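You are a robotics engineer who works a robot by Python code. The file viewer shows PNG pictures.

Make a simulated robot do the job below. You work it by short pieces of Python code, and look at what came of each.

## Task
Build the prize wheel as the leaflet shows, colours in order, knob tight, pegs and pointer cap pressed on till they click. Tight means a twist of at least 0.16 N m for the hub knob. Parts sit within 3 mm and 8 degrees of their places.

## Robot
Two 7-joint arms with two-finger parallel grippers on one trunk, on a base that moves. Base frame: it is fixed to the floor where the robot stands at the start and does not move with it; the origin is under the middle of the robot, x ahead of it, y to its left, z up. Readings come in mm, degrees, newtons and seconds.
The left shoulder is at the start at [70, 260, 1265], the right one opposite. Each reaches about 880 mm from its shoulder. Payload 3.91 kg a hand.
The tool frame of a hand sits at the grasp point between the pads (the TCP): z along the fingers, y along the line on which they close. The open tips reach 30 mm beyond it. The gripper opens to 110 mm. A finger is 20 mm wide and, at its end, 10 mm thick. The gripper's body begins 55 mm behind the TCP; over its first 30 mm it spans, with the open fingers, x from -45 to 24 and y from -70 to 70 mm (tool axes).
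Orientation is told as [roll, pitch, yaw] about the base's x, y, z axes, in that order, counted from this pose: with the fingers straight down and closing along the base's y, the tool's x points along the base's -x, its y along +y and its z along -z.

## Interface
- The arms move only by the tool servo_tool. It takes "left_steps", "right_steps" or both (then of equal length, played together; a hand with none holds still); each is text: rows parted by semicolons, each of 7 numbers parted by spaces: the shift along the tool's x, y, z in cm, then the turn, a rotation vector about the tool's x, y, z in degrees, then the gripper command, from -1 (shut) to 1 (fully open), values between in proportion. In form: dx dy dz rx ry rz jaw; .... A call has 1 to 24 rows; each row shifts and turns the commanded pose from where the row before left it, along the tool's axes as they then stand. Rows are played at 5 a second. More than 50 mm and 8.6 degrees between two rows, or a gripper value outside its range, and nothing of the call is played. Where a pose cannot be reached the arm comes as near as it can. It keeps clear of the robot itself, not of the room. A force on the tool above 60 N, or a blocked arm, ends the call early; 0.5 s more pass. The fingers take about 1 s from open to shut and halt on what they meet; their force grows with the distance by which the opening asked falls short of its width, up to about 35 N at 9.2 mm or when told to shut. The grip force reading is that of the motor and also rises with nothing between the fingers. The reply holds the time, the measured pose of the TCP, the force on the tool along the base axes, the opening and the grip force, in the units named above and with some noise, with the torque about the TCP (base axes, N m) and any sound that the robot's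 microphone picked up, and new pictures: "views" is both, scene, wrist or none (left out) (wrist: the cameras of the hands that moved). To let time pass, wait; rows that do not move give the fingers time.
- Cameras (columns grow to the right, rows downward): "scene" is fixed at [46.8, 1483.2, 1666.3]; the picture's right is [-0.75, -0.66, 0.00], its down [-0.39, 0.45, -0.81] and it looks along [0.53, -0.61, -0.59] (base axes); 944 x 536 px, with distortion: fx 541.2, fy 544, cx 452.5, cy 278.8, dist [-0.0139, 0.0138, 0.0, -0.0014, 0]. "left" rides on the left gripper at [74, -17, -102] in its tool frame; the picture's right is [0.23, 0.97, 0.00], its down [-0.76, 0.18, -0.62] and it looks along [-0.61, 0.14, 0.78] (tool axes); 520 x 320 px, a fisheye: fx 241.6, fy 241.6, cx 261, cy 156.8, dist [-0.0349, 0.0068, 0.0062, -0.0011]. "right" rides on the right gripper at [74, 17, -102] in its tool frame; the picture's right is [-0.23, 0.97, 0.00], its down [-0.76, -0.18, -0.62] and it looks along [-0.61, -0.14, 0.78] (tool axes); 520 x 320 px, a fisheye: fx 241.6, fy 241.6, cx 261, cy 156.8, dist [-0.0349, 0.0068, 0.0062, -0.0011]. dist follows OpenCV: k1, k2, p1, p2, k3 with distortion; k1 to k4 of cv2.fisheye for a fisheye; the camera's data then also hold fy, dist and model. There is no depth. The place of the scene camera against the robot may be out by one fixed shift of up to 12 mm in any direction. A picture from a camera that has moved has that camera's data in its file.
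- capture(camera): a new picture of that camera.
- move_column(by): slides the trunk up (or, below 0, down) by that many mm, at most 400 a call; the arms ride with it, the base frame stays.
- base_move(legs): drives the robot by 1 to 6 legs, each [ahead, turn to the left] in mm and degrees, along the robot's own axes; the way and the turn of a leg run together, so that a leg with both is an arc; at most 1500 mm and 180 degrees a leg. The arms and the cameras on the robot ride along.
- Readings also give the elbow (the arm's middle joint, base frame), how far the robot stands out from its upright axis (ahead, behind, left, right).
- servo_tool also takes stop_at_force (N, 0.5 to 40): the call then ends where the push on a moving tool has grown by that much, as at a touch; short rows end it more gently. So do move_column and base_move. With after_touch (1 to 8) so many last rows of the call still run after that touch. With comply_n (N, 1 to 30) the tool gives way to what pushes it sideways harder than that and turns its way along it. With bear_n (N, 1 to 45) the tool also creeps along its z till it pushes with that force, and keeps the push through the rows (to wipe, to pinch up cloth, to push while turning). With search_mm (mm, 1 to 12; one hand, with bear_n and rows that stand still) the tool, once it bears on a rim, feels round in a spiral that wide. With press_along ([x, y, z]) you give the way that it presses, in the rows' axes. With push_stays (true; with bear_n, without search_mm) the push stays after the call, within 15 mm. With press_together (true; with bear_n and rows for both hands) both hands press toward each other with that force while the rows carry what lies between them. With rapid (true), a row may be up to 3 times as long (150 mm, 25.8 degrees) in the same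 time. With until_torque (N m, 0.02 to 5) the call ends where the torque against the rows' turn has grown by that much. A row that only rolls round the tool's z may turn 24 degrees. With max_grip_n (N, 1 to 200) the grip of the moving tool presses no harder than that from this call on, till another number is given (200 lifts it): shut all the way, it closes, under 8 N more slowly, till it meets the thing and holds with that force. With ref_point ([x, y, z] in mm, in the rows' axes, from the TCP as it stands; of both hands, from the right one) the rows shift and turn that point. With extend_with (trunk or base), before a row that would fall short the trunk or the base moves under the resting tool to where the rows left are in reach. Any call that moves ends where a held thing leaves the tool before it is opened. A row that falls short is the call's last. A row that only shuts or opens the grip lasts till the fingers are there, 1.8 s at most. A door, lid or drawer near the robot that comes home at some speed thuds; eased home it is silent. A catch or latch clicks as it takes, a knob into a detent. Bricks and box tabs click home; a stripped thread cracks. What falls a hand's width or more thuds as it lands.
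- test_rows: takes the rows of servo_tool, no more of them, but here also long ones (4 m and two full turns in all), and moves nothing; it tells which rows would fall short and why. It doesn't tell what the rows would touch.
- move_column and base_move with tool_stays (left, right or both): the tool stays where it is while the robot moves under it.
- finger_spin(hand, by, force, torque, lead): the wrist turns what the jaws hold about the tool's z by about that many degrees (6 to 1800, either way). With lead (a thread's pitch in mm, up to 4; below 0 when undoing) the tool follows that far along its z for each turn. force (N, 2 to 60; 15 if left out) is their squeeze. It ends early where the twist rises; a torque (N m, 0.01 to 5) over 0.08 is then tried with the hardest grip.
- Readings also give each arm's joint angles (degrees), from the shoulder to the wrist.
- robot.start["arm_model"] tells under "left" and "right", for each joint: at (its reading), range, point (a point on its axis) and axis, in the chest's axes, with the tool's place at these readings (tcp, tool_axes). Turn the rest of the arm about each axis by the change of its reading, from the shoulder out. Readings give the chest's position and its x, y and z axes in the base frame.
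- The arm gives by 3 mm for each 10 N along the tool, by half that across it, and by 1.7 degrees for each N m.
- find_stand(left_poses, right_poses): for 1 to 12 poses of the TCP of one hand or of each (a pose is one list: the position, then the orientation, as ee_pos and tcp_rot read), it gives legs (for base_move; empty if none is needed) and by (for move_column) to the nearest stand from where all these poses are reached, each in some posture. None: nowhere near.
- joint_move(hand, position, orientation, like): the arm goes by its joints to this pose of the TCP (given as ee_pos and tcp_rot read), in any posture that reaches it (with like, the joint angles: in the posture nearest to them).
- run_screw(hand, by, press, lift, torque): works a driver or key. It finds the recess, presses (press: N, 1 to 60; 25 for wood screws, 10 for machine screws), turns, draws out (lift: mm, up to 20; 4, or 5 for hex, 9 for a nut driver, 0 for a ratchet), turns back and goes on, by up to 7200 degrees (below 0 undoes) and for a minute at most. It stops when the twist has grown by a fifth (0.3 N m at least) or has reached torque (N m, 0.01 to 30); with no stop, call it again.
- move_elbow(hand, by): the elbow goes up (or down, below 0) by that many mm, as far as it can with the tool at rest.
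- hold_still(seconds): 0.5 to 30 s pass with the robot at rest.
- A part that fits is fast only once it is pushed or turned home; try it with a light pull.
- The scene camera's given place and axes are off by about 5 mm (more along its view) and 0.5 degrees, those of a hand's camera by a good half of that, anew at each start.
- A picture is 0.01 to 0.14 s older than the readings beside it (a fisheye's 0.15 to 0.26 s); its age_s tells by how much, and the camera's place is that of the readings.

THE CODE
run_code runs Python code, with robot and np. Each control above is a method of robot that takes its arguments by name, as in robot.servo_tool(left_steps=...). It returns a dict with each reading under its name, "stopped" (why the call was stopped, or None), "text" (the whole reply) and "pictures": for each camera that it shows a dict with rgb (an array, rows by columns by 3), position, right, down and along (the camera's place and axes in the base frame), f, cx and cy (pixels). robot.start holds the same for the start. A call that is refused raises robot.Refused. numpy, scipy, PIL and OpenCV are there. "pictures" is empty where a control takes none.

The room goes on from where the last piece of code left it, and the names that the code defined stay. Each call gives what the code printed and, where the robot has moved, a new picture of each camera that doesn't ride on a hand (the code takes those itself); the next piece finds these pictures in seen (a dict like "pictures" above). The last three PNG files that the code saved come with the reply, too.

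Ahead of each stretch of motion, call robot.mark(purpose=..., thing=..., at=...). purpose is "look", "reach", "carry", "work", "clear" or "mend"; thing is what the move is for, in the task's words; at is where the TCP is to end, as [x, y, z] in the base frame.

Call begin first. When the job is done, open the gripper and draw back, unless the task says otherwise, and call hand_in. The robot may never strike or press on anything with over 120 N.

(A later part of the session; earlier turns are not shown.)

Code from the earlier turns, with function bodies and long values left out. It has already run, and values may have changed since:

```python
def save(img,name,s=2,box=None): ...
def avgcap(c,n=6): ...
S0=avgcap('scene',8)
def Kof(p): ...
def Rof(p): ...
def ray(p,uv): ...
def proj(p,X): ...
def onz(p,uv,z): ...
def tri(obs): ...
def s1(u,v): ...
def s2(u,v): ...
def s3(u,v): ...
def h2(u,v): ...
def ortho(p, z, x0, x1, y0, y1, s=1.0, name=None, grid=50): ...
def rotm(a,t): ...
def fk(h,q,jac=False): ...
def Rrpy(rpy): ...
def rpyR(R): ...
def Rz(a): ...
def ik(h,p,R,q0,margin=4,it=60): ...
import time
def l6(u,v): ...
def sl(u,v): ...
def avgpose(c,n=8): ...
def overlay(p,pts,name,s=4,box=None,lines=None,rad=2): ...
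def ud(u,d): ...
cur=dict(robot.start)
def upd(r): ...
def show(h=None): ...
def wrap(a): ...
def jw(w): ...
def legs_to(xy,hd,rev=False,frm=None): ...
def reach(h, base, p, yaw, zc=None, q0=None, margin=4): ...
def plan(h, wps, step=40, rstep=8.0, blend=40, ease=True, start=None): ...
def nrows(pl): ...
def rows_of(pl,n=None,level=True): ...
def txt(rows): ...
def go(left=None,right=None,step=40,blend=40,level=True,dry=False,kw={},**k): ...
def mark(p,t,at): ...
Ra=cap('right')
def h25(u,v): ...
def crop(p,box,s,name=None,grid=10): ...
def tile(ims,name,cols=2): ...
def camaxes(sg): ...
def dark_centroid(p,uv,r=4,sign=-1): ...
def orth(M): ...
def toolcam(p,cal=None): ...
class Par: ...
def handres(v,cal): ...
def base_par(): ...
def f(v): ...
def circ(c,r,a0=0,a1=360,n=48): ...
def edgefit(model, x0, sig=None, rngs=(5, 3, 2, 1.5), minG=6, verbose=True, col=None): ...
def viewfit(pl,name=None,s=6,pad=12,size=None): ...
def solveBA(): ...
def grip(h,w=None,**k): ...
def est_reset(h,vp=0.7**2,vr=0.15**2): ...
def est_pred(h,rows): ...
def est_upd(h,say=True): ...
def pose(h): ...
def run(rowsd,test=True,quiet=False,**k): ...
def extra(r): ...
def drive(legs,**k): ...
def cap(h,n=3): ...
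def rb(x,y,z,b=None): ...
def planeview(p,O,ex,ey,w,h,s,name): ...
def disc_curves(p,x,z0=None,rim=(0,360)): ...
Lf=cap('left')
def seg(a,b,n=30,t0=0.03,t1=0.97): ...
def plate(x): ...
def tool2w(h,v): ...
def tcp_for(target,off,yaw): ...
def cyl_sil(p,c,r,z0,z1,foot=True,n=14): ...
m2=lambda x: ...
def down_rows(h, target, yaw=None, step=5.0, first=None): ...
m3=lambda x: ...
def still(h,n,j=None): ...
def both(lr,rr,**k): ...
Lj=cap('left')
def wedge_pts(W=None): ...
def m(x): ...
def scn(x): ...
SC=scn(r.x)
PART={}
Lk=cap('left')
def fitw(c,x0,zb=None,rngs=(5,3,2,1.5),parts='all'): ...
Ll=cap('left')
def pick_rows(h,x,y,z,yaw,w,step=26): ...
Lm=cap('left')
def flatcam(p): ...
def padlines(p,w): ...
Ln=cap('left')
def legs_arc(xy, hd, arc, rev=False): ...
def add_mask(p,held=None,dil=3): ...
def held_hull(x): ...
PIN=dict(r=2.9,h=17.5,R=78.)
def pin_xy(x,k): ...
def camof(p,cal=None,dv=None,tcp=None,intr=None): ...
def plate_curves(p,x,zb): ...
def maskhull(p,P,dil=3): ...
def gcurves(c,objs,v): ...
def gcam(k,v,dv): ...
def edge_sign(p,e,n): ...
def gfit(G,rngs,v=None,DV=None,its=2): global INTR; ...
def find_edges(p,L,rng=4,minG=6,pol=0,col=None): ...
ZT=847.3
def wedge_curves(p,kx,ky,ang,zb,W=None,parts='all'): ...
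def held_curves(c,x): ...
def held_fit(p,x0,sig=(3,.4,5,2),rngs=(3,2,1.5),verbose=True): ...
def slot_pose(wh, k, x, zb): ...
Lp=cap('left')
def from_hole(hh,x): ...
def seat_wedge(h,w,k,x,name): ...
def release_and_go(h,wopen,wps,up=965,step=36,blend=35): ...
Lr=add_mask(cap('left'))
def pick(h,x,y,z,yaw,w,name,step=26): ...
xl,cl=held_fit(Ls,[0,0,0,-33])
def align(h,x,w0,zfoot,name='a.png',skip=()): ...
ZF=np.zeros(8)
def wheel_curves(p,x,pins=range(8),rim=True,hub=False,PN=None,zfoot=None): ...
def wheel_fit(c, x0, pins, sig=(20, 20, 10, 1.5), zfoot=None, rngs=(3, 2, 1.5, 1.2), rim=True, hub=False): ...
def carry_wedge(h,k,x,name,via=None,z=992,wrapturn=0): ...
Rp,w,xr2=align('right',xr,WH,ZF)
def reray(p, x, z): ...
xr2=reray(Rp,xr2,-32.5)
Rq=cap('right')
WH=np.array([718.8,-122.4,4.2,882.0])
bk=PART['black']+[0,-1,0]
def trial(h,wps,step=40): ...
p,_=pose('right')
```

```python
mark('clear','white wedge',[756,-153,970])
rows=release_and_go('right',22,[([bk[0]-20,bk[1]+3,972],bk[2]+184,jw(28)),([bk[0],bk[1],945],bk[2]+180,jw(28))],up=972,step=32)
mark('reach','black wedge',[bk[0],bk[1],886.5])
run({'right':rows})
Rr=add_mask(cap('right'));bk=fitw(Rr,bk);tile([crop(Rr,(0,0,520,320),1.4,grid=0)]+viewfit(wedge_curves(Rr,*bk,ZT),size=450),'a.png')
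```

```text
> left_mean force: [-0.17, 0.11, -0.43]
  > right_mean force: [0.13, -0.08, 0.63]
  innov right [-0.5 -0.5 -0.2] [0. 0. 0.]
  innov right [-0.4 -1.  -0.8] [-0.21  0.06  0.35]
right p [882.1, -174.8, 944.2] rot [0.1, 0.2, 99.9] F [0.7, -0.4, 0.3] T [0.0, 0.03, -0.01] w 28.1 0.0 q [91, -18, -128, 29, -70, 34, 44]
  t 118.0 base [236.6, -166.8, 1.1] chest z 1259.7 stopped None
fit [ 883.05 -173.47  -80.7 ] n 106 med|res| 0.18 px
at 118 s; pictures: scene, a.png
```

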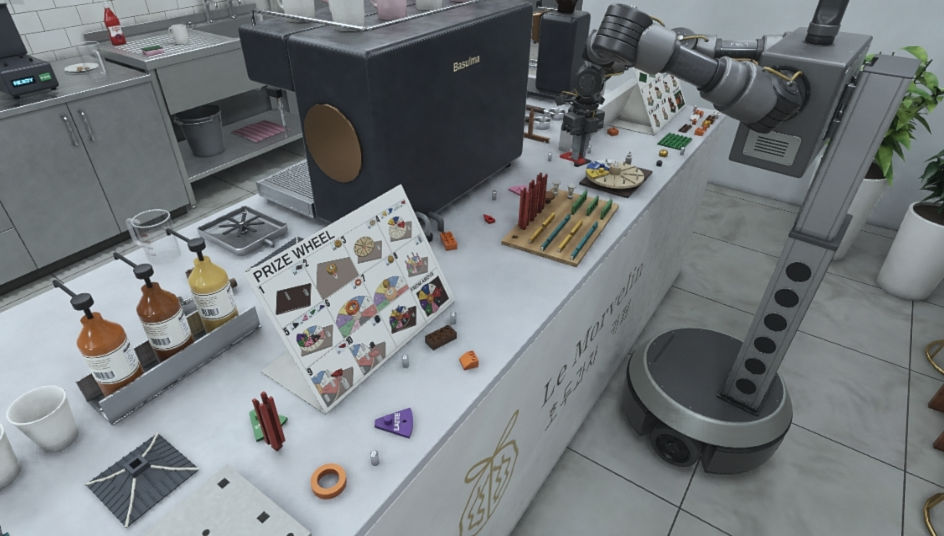

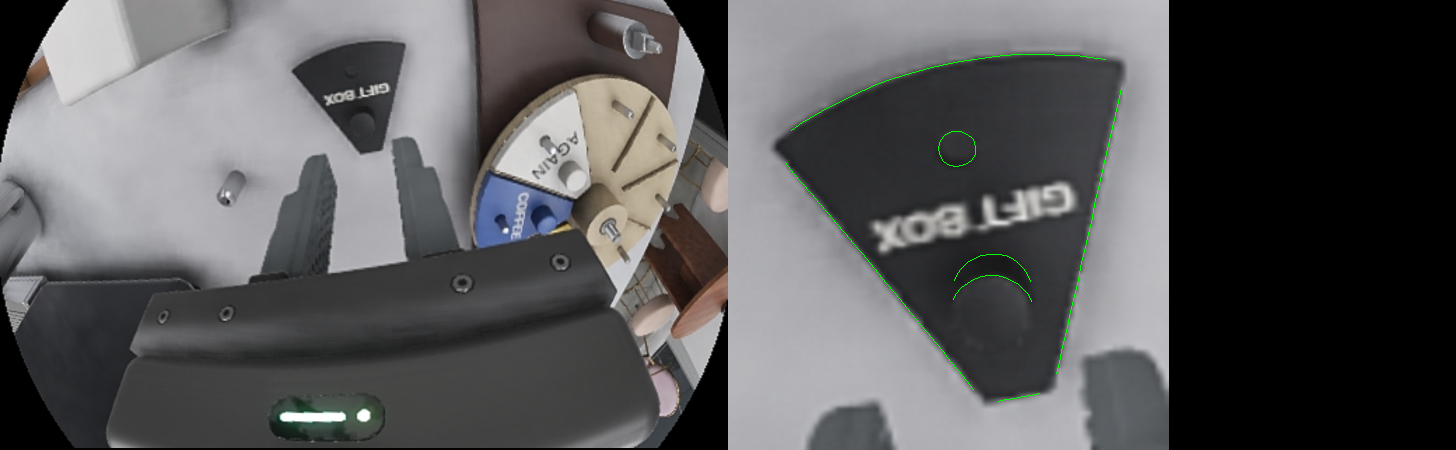

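```python
pick('right',bk[0],bk[1],886.6,bk[2]+180,26,'black wedge')
Rs=cap('right');xr,cr=held_fit(Rs,[0,0,0,-32.5],sig=(3,.4,5,.5))
Lt=cap('left');xl,cl=held_fit(Lt,xl,sig=(3,.4,5,.5))
p,_=pose('right')
rr=rows_of(plan('right',[([p[0],p[1],995],98,-1),([800,-320,1030],85,-1),([700,-430,1030],65,-1)],blend=45))
t,yw=slot_pose(WH,6,xl,WH[3]+17.5+9)
lr=still('left',5)+rows_of(plan('left',[([722,0,1052],130,-1),([t[0],t[1]+20,1010],yw+4,-1),(t,yw,-1)],step=34,blend=50))
mark('carry','red wedge',slot_pose(WH,6,xl,WH[3])[0])
both(lr,rr)
Lp,w,xl2=align('left',xl,WH,ZF)
```

```text
innov right [-0.4  0.7  0.8] [ 0.11 -0.08  0.1 ]
  before closing F [-0.4, 0.3, 1.4] p [882.7, -172.8, 887.4]
  > left_mean force: [0.16, 0.03, -0.5]
  > right_mean force: [-0.23, 0.16, 2.78]
  innov right [-0.8 -0.   0.4] [ 0.1  -0.16  0.07]
right p [882.1, -173.3, 887.2] rot [-0.2, -0.1, 99.4] F [-1.6, -0.5, 2.9] T [0.02, 0.01, -0.01] w 14.0 34.6 q [84, -20, -140, 24, -60, 40, 49]
  t 120.3 base [236.6, -166.8, 1.1] chest z 1261.3 stopped None
fit [  0.45   0.13  -0.65 -31.98] n 70 med|res| 0.11 px
fit [  0.93  -0.16  -0.1  -32.31] n 75 med|res| 0.12 px
  innov left [-0.1 -1.  -2.5] [0.1  0.01 0.3 ]
  innov right [-1.   2.  -0.9] [-0.13 -0.05  0.  ]
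left p [722.2, -169.2, 944.6] rot [0.0, -0.1, 94.6] F [0.6, 1.0, -0.5] T [-0.01, -0.05, 0.01] w 14.2 35.4 q [104, -7, -123, 91, -55, 13, -78]
right p [699.0, -428.0, 1029.1] rot [-0.1, 0.1, 65.0] F [0.5, -0.6, -0.4] T [0.0, 0.0, -0.01] w 14.0 35.3 q [112, 39, -117, 120, -71, 9, 105]
  t 124.2 base [236.6, -166.8, 1.1] chest z 1261.3 stopped None
fit [ 720.46 -121.42    3.55  883.39] n 108 med|res| 0.14 px
fit [  1.2    0.08   0.15 -31.44] n 74 med|res| 0.18 px
fit [31.   -0.11  3.75] n 30 med|res| 0.06 px
hole by outline [31.03 -0.21] by hole [31.   -0.11  3.75]
hole world [ 724.55 -199.44  914.01] pin 6 [ 725.24 -198.27]
at 124 s; pictures: scene, a.png
```

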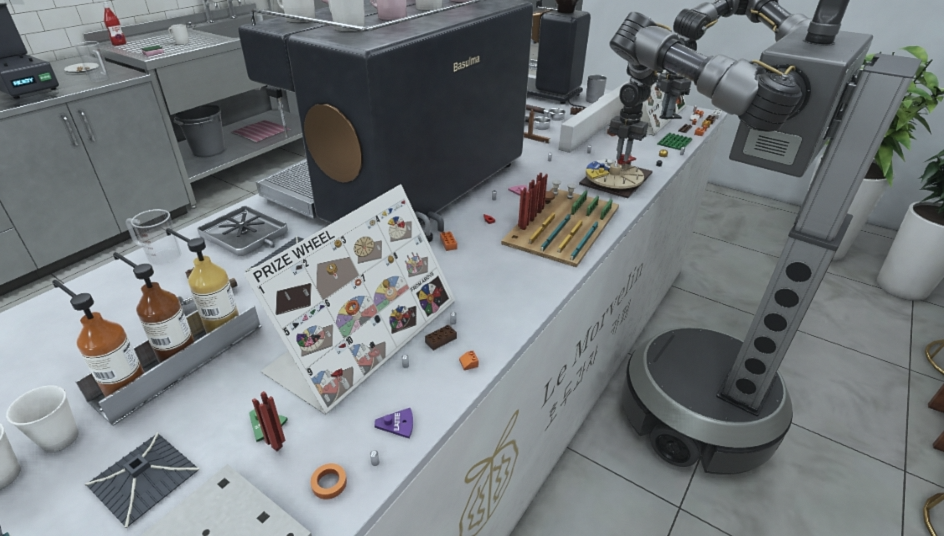

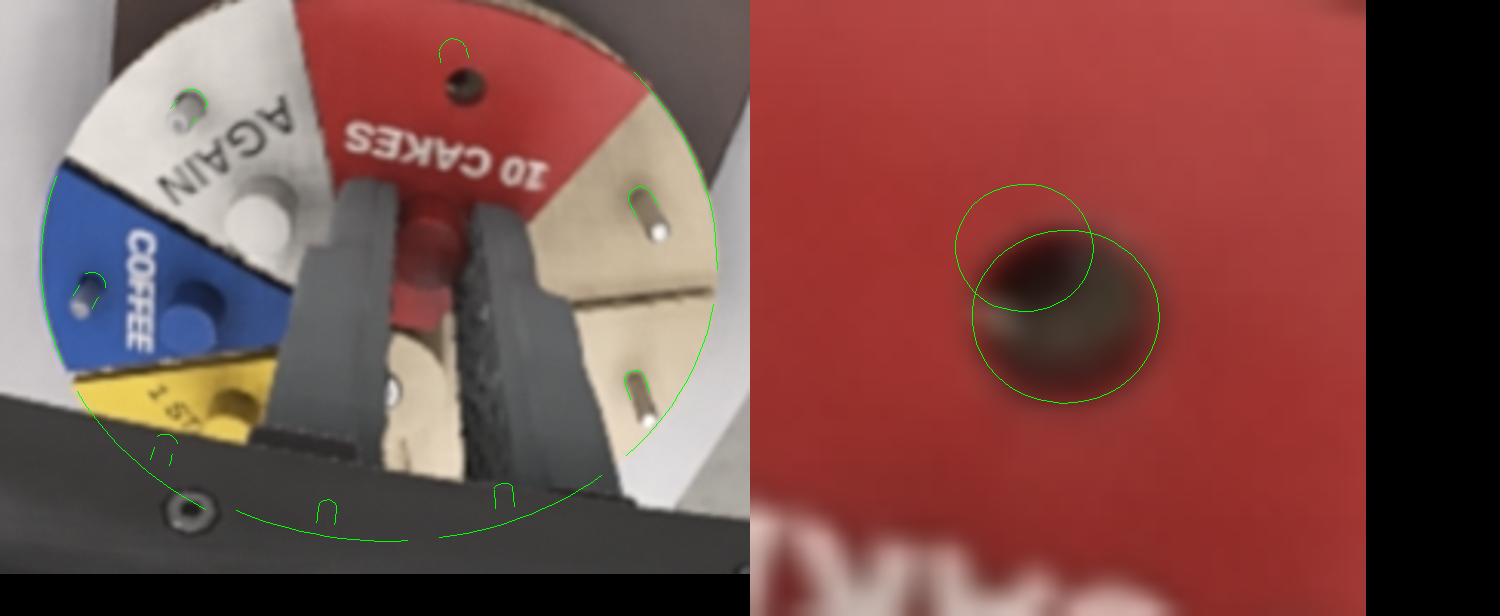

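```python
seat_wedge('left',w,6,xl2,'red wedge')
Lq=cap('left');save(Lq['rgb'],'l.png',2)
```

```text
> stopped in row 9 (left hand): the force on the tool changed by as much as was asked; the commanded pose now lies on the row's line, as far along as the tool got
left p [724.1, -167.8, 921.2] rot [0.0, 0.0, 93.9] F [-0.4, -0.2, 0.4] T [-0.01, 0.02, -0.01] w 14.2 35.2 q [101, -8, -124, 89, -54, 11, -80]
  t 126.8 base [236.6, -166.8, 1.1] chest z 1261.2 stopped stopped in row 9 (left hand): the force on the tool changed by as much as was asked; the commanded pose now lies on the row's line, as far along as the tool got
wedge underside 882.6 wheel top 883.4
at 127 s; pictures: scene, l.png
```

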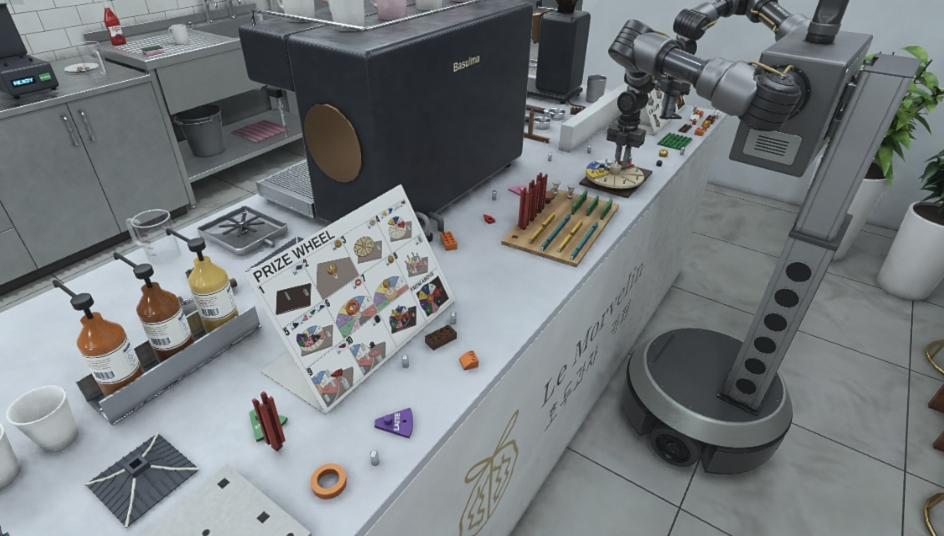

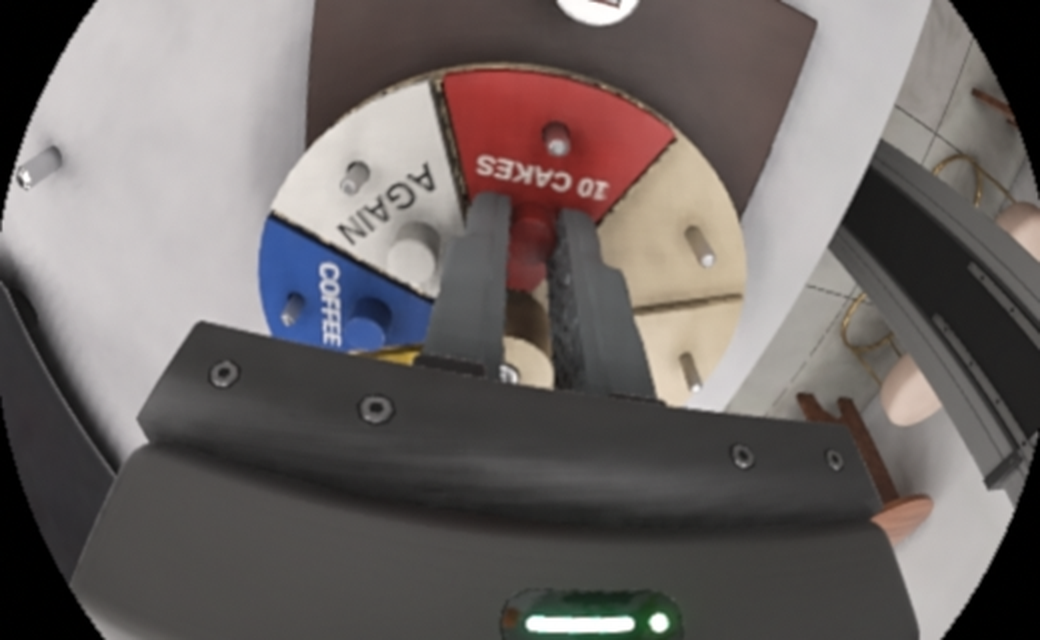

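```python
cLf,cLj,cRa=camof(Lf),camof(Lj),camof(Ra)
print('machine corner',tri([(cLf,h25(122,340)),(Lr,h2(754,372)),(SC,s1(207,378))]))
for z in(860,870,880): print(z,onz(cLj,[h25(166,100),h25(185,280),h25(222,410)],z).round().tolist(),onz(SC,[s1(10,515),s3(200,250)],z).round().tolist())
print('pillar feet',onz(cRa,[h25(680,168),h25(770,153),h25(853,143)],858).round().tolist())
print('pillar top',tri([(cRa,h25(678,276)),(SC,s1(303,468))]),tri([(cRa,h25(934,232)),(SC,s1(222,543))]))
```

```text
machine corner (array([1050.48,  -52.21,  874.62]), [1.444829184563707, 3.586496988180575, 4.805795160993873])
860 [[1031.0, 220.0, 860.0], [1021.0, 351.0, 860.0], [1004.0, 471.0, 860.0]] [[1032.0, 192.0, 860.0], [1016.0, 416.0, 860.0]]
870 [[1021.0, 216.0, 870.0], [1012.0, 343.0, 870.0], [996.0, 459.0, 870.0]] [[1020.0, 208.0, 870.0], [1004.0, 429.0, 870.0]]
880 [[1012.0, 213.0, 880.0], [1003.0, 335.0, 880.0], [987.0, 447.0, 880.0]] [[1008.0, 224.0, 880.0], [991.0, 442.0, 880.0]]
pillar feet [[782.0, 226.0, 858.0], [772.0, 284.0, 858.0], [763.0, 339.0, 858.0]]
pillar top (array([797.49, 220.12, 977.64]), [0.44979868327609906, 0.44979868327586386]) (array([769.96, 342.29, 985.64]), [0.38537504074315887, 0.3853750407431199])
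at 127 s; pictures: none, as the robot has not moved
```

```python
ZF[6]=6.3;WH=np.array([719.3,-122.2,3.6,882.2])
pk=PART['pink']+[0,-1,0];DL=25
mark('clear','red wedge',[724,-168,990])
lr=release_and_go('left',22,[([850,20,1005],140,jw(28)),([pk[0]-4,pk[1]-10,995],pk[2]+DL+176,jw(28)),([pk[0],pk[1],950],pk[2]+DL+180,jw(28))],up=990)
t,yw=slot_pose(WH,5,xr,WH[3]+17.6+9)
rr=still('right',7)+rows_of(plan('right',[([t[0],t[1]-25,1005],yw+2,-1),(t,yw,-1)],step=32,blend=50))
mark('carry','black wedge',slot_pose(WH,5,xr,WH[3])[0])
both(lr,rr)
Rp,w,xr2=align('right',xr,WH,ZF)
Lr=add_mask(cap('left'));pk=fitw(Lr,pk);tile([crop(Lr,(0,0,520,320),1.4,grid=0)]+viewfit(wedge_curves(Lr,*pk,ZT),size=450),'b.png')
```

```text
> left_mean force: [0.02, 0.08, 0.57]
  > right_mean force: [0.04, -0.17, -0.41]
  innov left [-0.2  0.5 -0.1] [0. 0. 0.]
  innov left [-0.3  1.3  0.6] [-0.3   0.02 -0.55]
  innov right [ 0.6  0.8 -0.2] [-0.07 -0.08  0.25]
left p [901.2, 143.3, 950.6] rot [0.3, 0.0, 175.0] F [-0.8, -0.3, 0.1] T [-0.01, -0.01, 0.04] w 27.4 0.0 q [96, 16, -126, 49, -66, 26, -59]
right p [689.1, -156.2, 946.9] rot [-0.1, 0.0, 49.5] F [-0.4, 0.4, -0.4] T [-0.04, -0.03, 0.02] w 14.0 34.6 q [98, -2, -112, 98, -67, 5, 141]
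  t 131.8 base [236.6, -166.8, 1.1] chest z 1261.7 stopped None
fit [ 717.52 -122.27    4.27  883.02] n 106 med|res| 0.14 px
fit [  0.37   0.32  -0.98 -32.19] n 76 med|res| 0.17 px
fit [30.35 -0.18  3.71] n 28 med|res| 0.11 px
hole by outline [30.54 -0.21] by hole [30.35 -0.18  3.71]
hole world [ 668.82 -179.56  915.03] pin 5 [ 667.28 -180.62]
fit [898.43 143.41 -29.41] n 117 med|res| 0.27 px
at 132 s; pictures: scene, a.png, b.png
```

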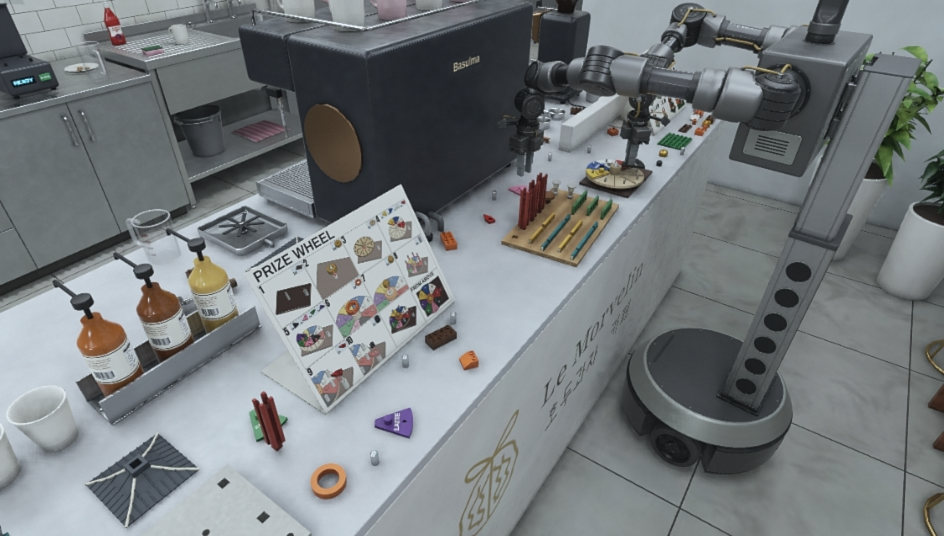

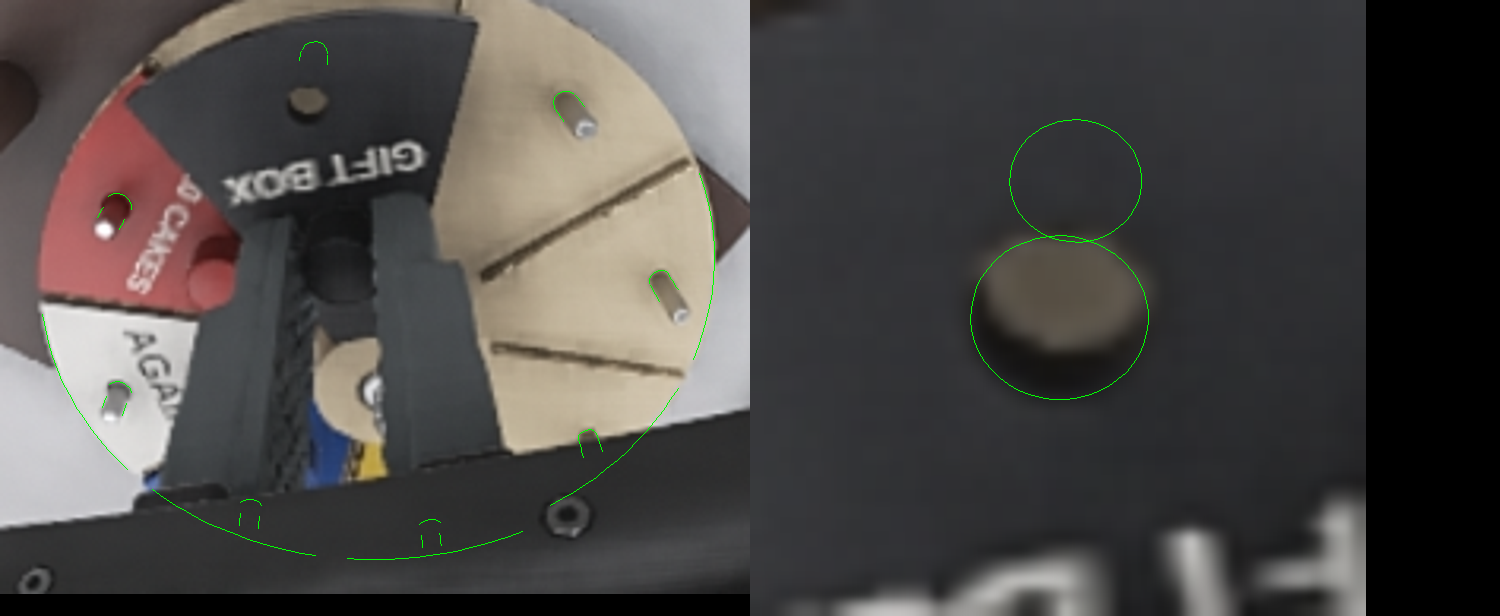

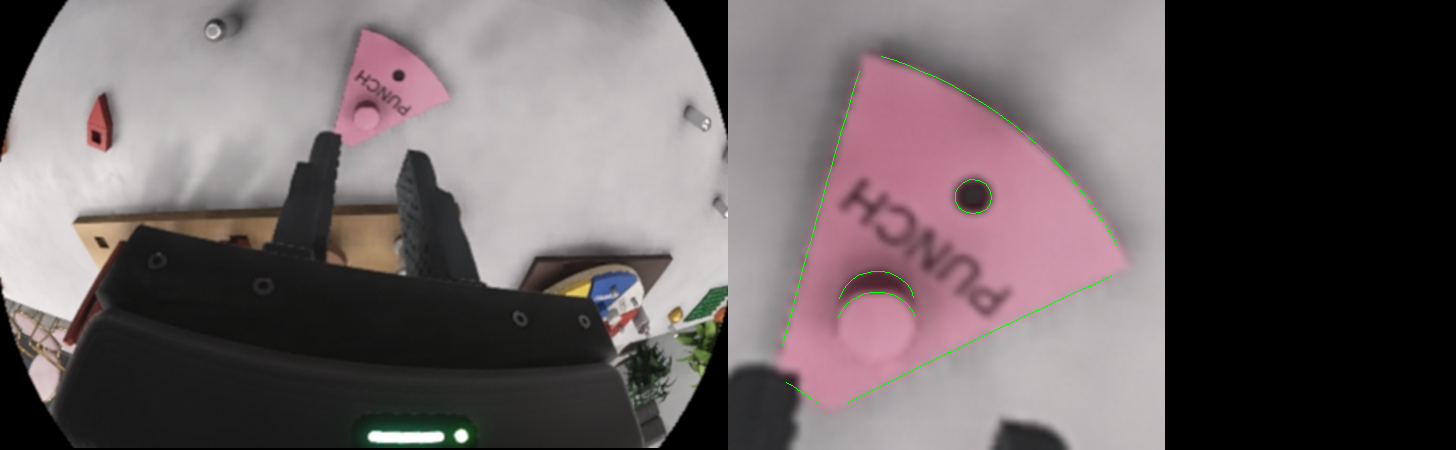

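```python
seat_wedge('right',w,5,xr2,'black wedge')
Rq=cap('right');save(Rq['rgb'],'r.png',2)
pick('left',pk[0],pk[1],886.6,pk[2]+DL+180,26,'pink wedge')
Ls=cap('left');xl,cl=held_fit(Ls,[0,0,-DL,-32.5],sig=(3,.4,5,.5));viewfit(cl,'a.png',size=450)
```

```text
> stopped in row 6 (right hand): the force on the tool changed by as much as was asked; the commanded pose now lies on the row's line, as far along as the tool got
right p [686.6, -157.5, 937.8] rot [-0.1, 0.0, 50.0] F [0.0, 1.1, -0.6] T [0.0, 0.04, -0.01] w 14.0 35.3 q [97, -2, -112, 98, -67, 4, 141]
  t 133.5 base [236.6, -166.8, 1.1] chest z 1261.7 stopped stopped in row 6 (right hand): the force on the tool changed by as much as was asked; the commanded pose now lies on the row's line, as far along as the tool got
wedge underside 899.5 wheel top 883.0
  innov left [ 0.4 -1.   0.2] [-0.    0.    0.01]
  before closing F [0.0, -0.1, 0.5] p [898.8, 142.4, 886.8]
  > left_mean force: [0.13, 0.0, 0.83]
  > right_mean force: [0.12, 0.61, 1.28]
  innov left [ 0.7 -1.9  1.2] [-0.    0.    0.01]
left p [899.2, 141.2, 887.9] rot [0.0, 0.0, 175.6] F [0.8, -1.4, 0.3] T [0.01, -0.03, -0.02] w 14.4 35.1 q [89, 14, -127, 44, -61, 25, -59]
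  t 135.8 base [236.6, -166.8, 1.1] chest z 1261.7 stopped None
fit [ -0.31  -0.6  -23.96 -33.07] n 65 med|res| 0.26 px
at 136 s; pictures: scene, r.png, a.png
```

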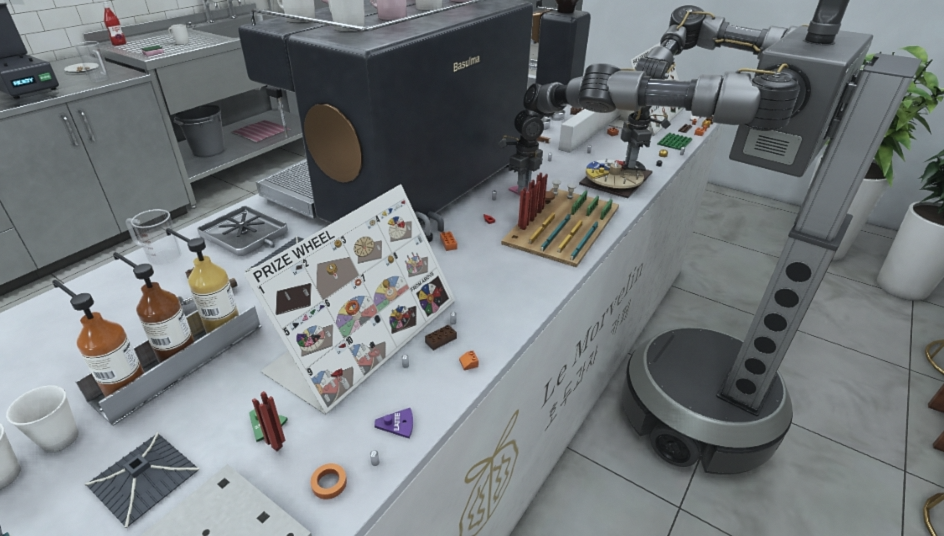

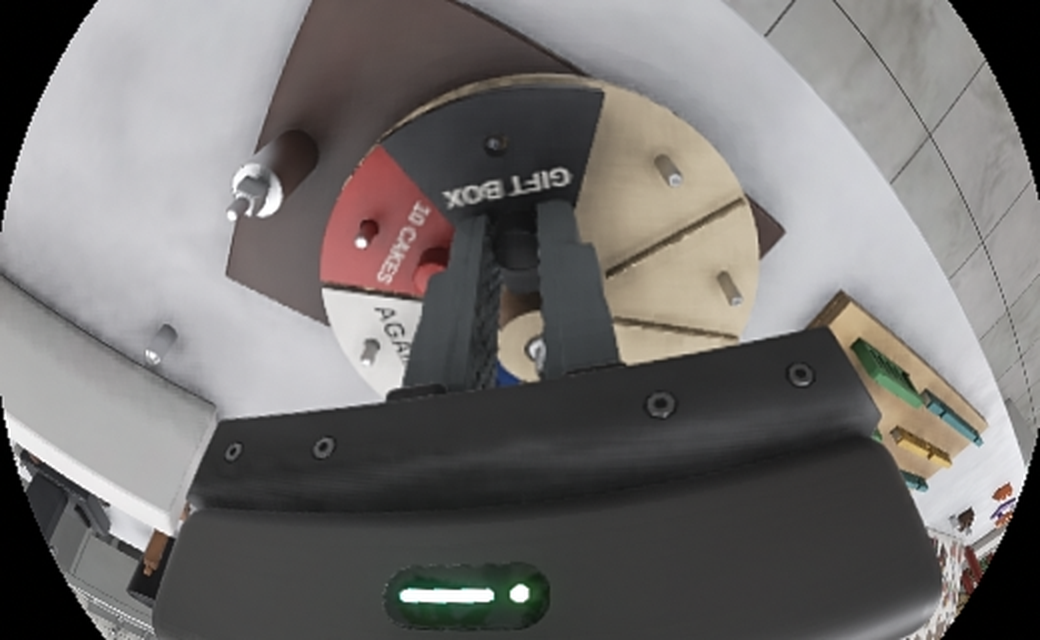

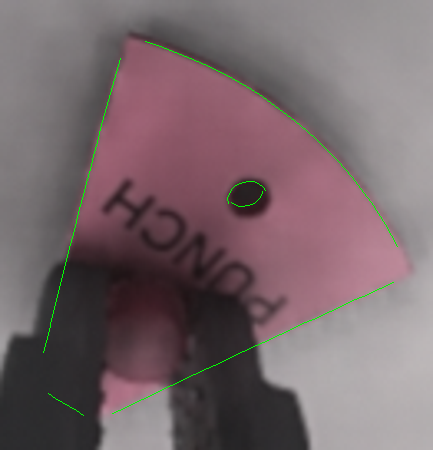

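```python
Rp2,w,xr3=align('right',xr2,w,ZF)
P=cap('right',8);im=np.clip((P['rgb']/255.)**0.55*255*1.25,0,255).astype(np.uint8);Q=dict(P);Q['rgb']=im
pin=pin_xy(w,5);t,Rt=pose('right');a=np.radians(xr3[2]);hw=t+Rt@np.array([xr3[0]+30.1*np.cos(a),-(xr3[1]+30.1*np.sin(a)),-xr3[3]])
tile([crop(Q,(228,52,268,92),16,grid=0),overlay(Q,None,None,16,(228,52,268,92),[circ([*pin,w[3]+17.6],2),circ(hw,3.7),circ(hw-[0,0,6.3],3.7)])],'b.png')
```

```text
fit [ 718.74 -121.09    4.76  883.11] n 103 med|res| 0.18 px
fit [  0.48   0.29  -0.92 -31.84] n 61 med|res| 0.16 px
fit [29.49  0.38  3.  ] n 20 med|res| 0.19 px
hole by outline [30.35 -0.18] by hole [29.49  0.38  3.  ]
hole world [ 667.97 -180.43  905.89] pin 5 [ 669.   -179.86]
at 136 s; pictures: a.png, b.png
```

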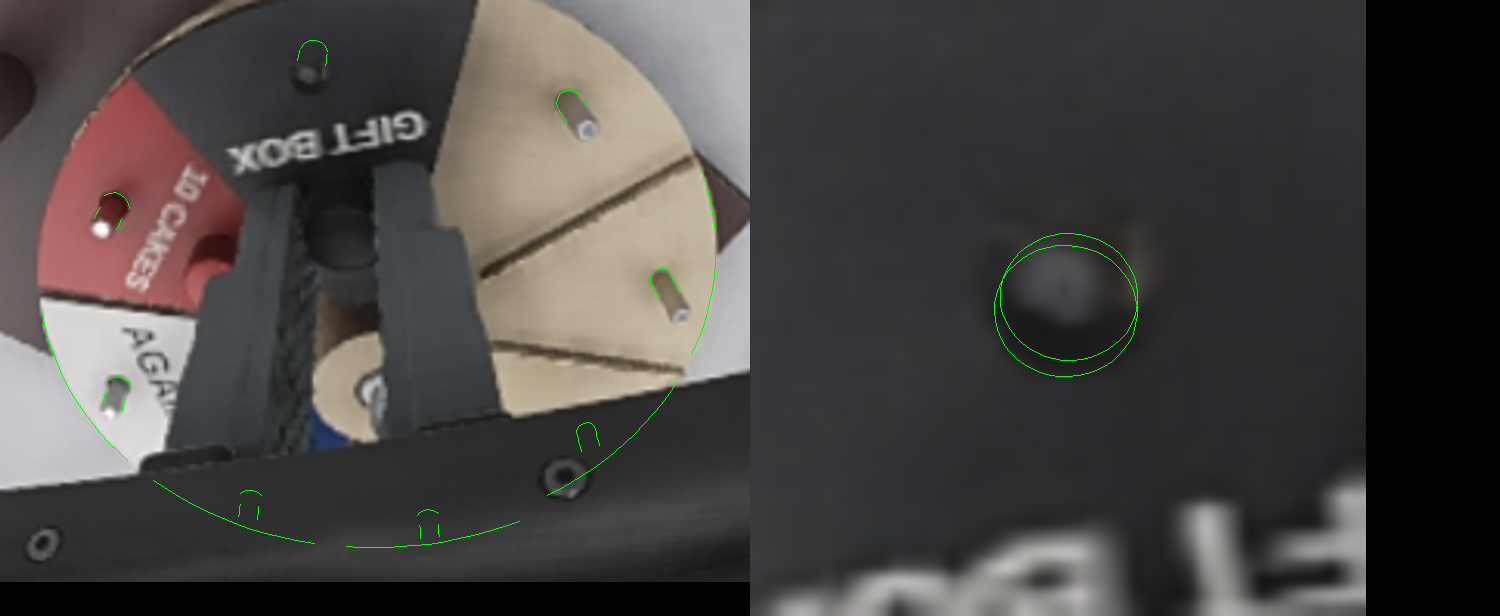

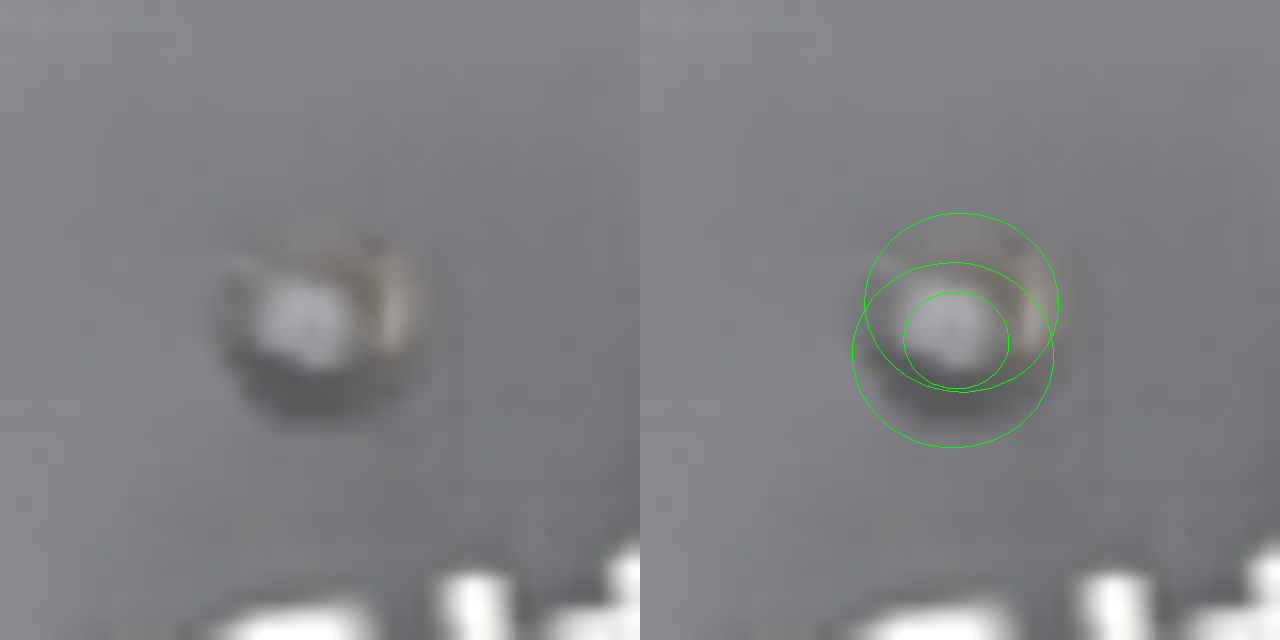

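```python
p,R=pose('right');yw=rpyR(R)[2]+0.4
t1=p+[1.7,0.45,0.5];t2=np.array([t1[0],t1[1],883+38.3-3])
mark('mend','black wedge',t2+[0,0,3])
rows=rows_of(plan('right',[(t1,yw,None)],step=5,ease=False),2,level=False)
rows+=[np.r_[0,0,(t1[2]-t2[2])/70,0,0,0,-1]]*7
run({'right':rows},stop_at_force=4)
print('underside',pose('right')[0][2]-38.3)
Rq=cap('right');save(Rq['rgb'],'r.png',2)
```

```text
> stopped in row 9 (right hand): the force on the tool changed by as much as was asked; the commanded pose now lies on the row's line, as far along as the tool got
right p [688.4, -157.2, 921.3] rot [-0.1, -0.1, 50.0] F [0.1, -0.1, 0.9] T [-0.01, 0.0, 0.02] w 14.0 34.9 q [95, -2, -113, 96, -66, 2, 139]
  t 138.3 base [236.6, -166.8, 1.1] chest z 1261.7 stopped stopped in row 9 (right hand): the force on the tool changed by as much as was asked; the commanded pose now lies on the row's line, as far along as the tool got
underside 883.0
at 138 s; pictures: scene, r.png
```

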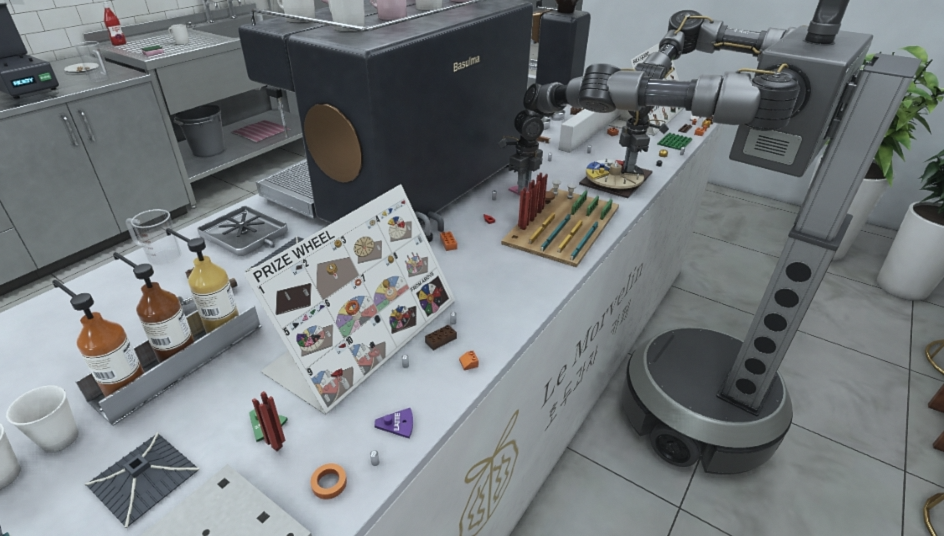

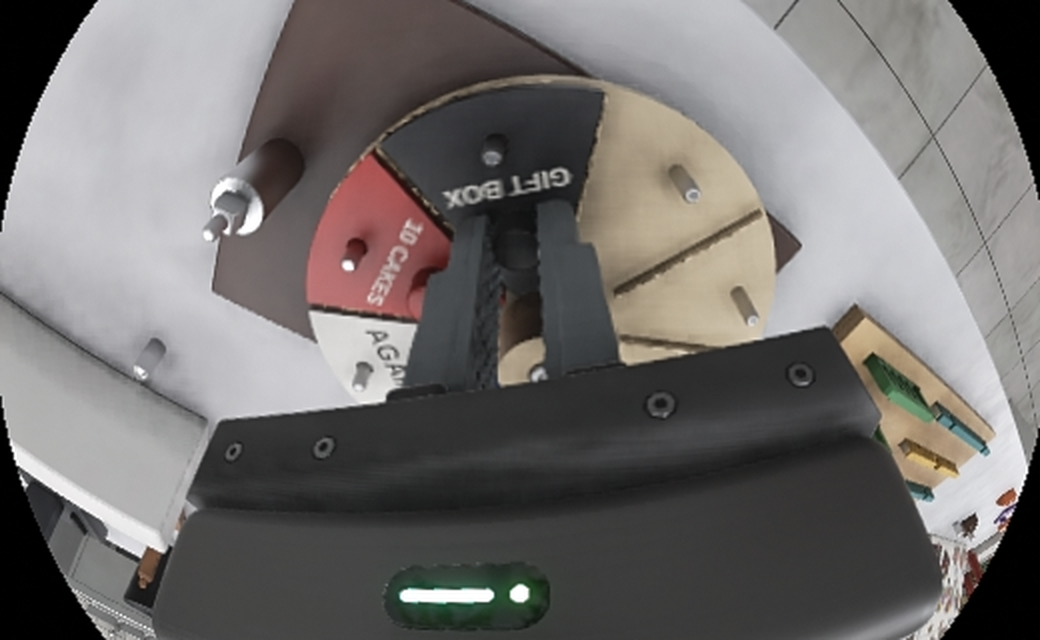

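```python
def cap(h,n=3,wait=0.7):
    time.sleep(wait)
    p=avgcap(h,n);p['tcp']=pose(h);p['hand']=h;p['w']=cur[h+'_grip_width'];p['base']=list(cur['robot x, y, heading']);p['rawpos']=p['position'];p['rawR']=Rof(p)
    return camof(p)
ZF[5]=6.3;WH=np.array([719.0,-121.8,4.6,882.5])
mark('clear','black wedge',rb(450,-240,1060))
rr=release_and_go('right',22,[(rb(450,-240,1060),62,jw(30))],up=985,blend=45)
p,_=pose('left');t,yw=slot_pose(WH,4,xl,WH[3]+17.6+9)
lr=rows_of(plan('left',[([p[0],p[1],1000],174,-1),([850,20,1010],135,-1),([t[0]+15,t[1]+15,1000],yw+8,-1),(t,yw,-1)],step=36,blend=45))
mark('carry','pink wedge',slot_pose(WH,4,xl,WH[3])[0])
both(lr,rr)
A1=cap('left',1,0)
Lp,w,xl2=align('left',xl,WH,ZF)
add_mask(A1,held_hull(xl));wheel_fit(A1,w,range(8),zfoot=ZF);print(A1['age_s'],Lp['age_s'],A1['rawpos'],Lp['rawpos'])
```

```text
> left_mean force: [-0.1, 0.21, 0.82]
  > right_mean force: [0.08, -0.12, 0.18]
  innov right [ 0.2  0.1 -0.1] [0. 0. 0.]
  innov left [-0.2 -0.9 -0.2] [0.18 0.1  0.34]
  innov right [ 2.  -1.4  0.7] [-0.04  0.36  0.3 ]
left p [672.1, -127.1, 948.3] rot [0.2, 0.0, 28.9] F [0.6, 0.3, 0.0] T [-0.01, 0.02, -0.03] w 14.4 35.4 q [107, -2, -125, 108, -51, 7, -135]
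right p [693.1, -399.5, 1060.7] rot [0.3, 0.2, 62.3] F [0.3, -0.1, -0.4] T [-0.01, 0.01, 0.04] w 29.2 0.0 q [117, 34, -117, 122, -70, 14, 114]
  t 144.0 base [236.6, -166.9, 1.1] chest z 1261.0 stopped None
fit [ 718.93 -121.62    4.93  882.89] n 93 med|res| 0.12 px
fit [  0.14  -0.71 -24.05 -33.04] n 67 med|res| 0.30 px
fit [ 27.71 -13.1    3.75] n 30 med|res| 0.09 px
hole by outline [ 27.19 -12.82] by hole [ 27.71 -13.1    3.75]
hole world [ 641.57 -128.39  915.36] pin 4 [ 642.22 -128.24]
fit [ 718.94 -121.62    4.93  882.97] n 91 med|res| 0.14 px
0.207 0.207 [ 616.5 -178.  1050.9] [ 616.5 -178.  1050.9]
at 144 s; pictures: scene, a.png
```

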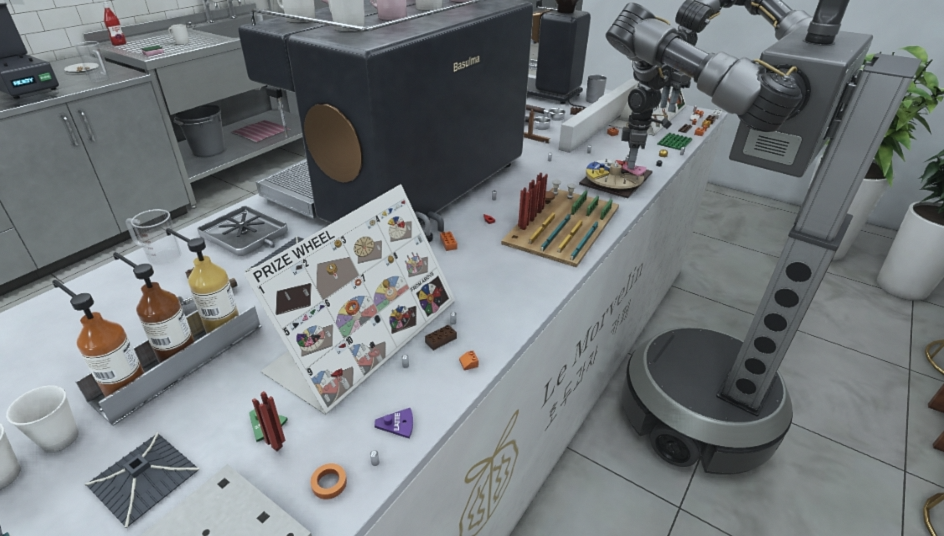

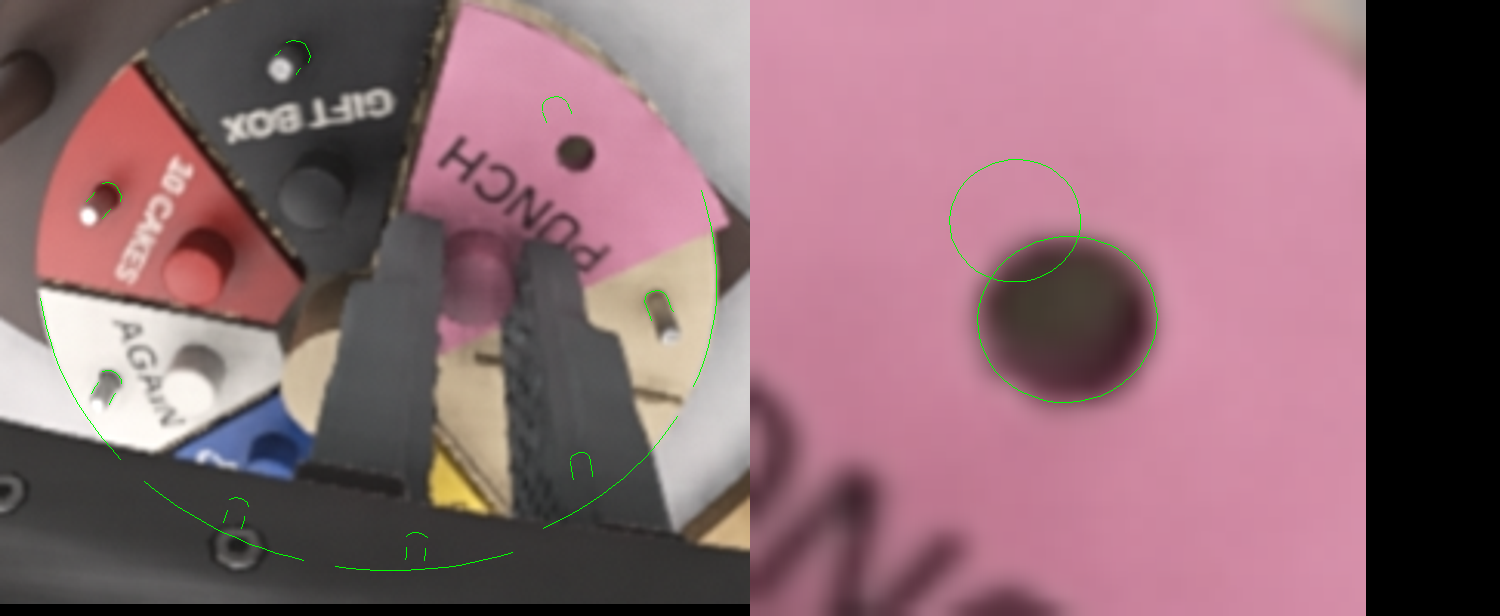

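```python
def cap(h,n=3):
    p=avgcap(h,n);p['tcp']=pose(h);p['hand']=h;p['w']=cur[h+'_grip_width'];p['base']=list(cur['robot x, y, heading']);p['rawpos']=p['position'];p['rawR']=Rof(p)
    return camof(p)
xl2=from_hole([27.71,-13.1],[0,0,-24.6,-33.05])
seat_wedge('left',w,4,xl2,'pink wedge')
Lq=cap('left');save(Lq['rgb'],'l.png',2)
```

```text
> stopped in row 9 (left hand): the force on the tool changed by as much as was asked; the commanded pose now lies on the row's line, as far along as the tool got
left p [674.2, -126.0, 920.5] rot [0.1, 0.0, 29.4] F [0.4, -0.1, 1.1] T [0.0, 0.0, 0.01] w 14.4 34.6 q [104, -3, -127, 105, -50, 4, -136]
  t 146.6 base [236.6, -166.8, 1.1] chest z 1260.9 stopped stopped in row 9 (left hand): the force on the tool changed by as much as was asked; the commanded pose now lies on the row's line, as far along as the tool got
wedge underside 881.2 wheel top 882.9
at 147 s; pictures: scene, l.png
```

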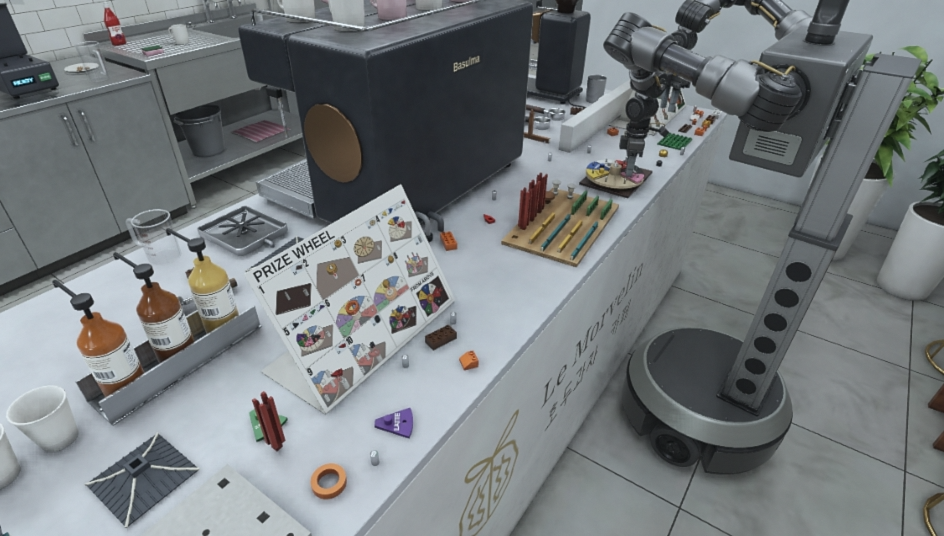

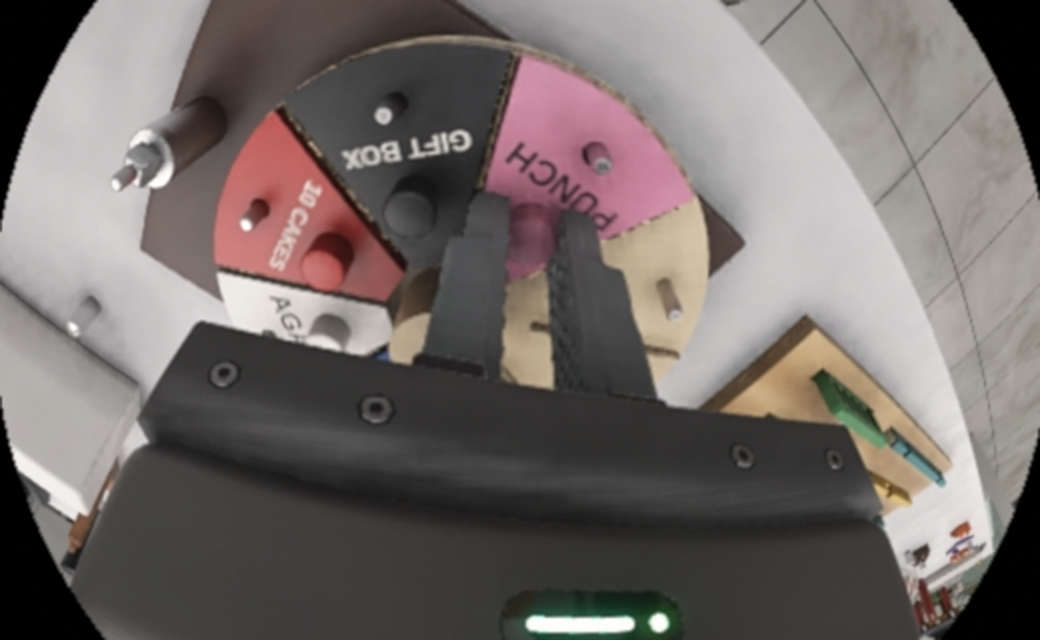

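```python
ZF[4]=6.3
tile([crop(P_,(0,0,520,320),1.45,grid=0) for P_ in(Ll,Lm,Ln,Lk)],'a.png')
crop(S0,(240,380,340,460),12,'b.png')
```

```text
at 147 s; pictures: a.png, b.png
```

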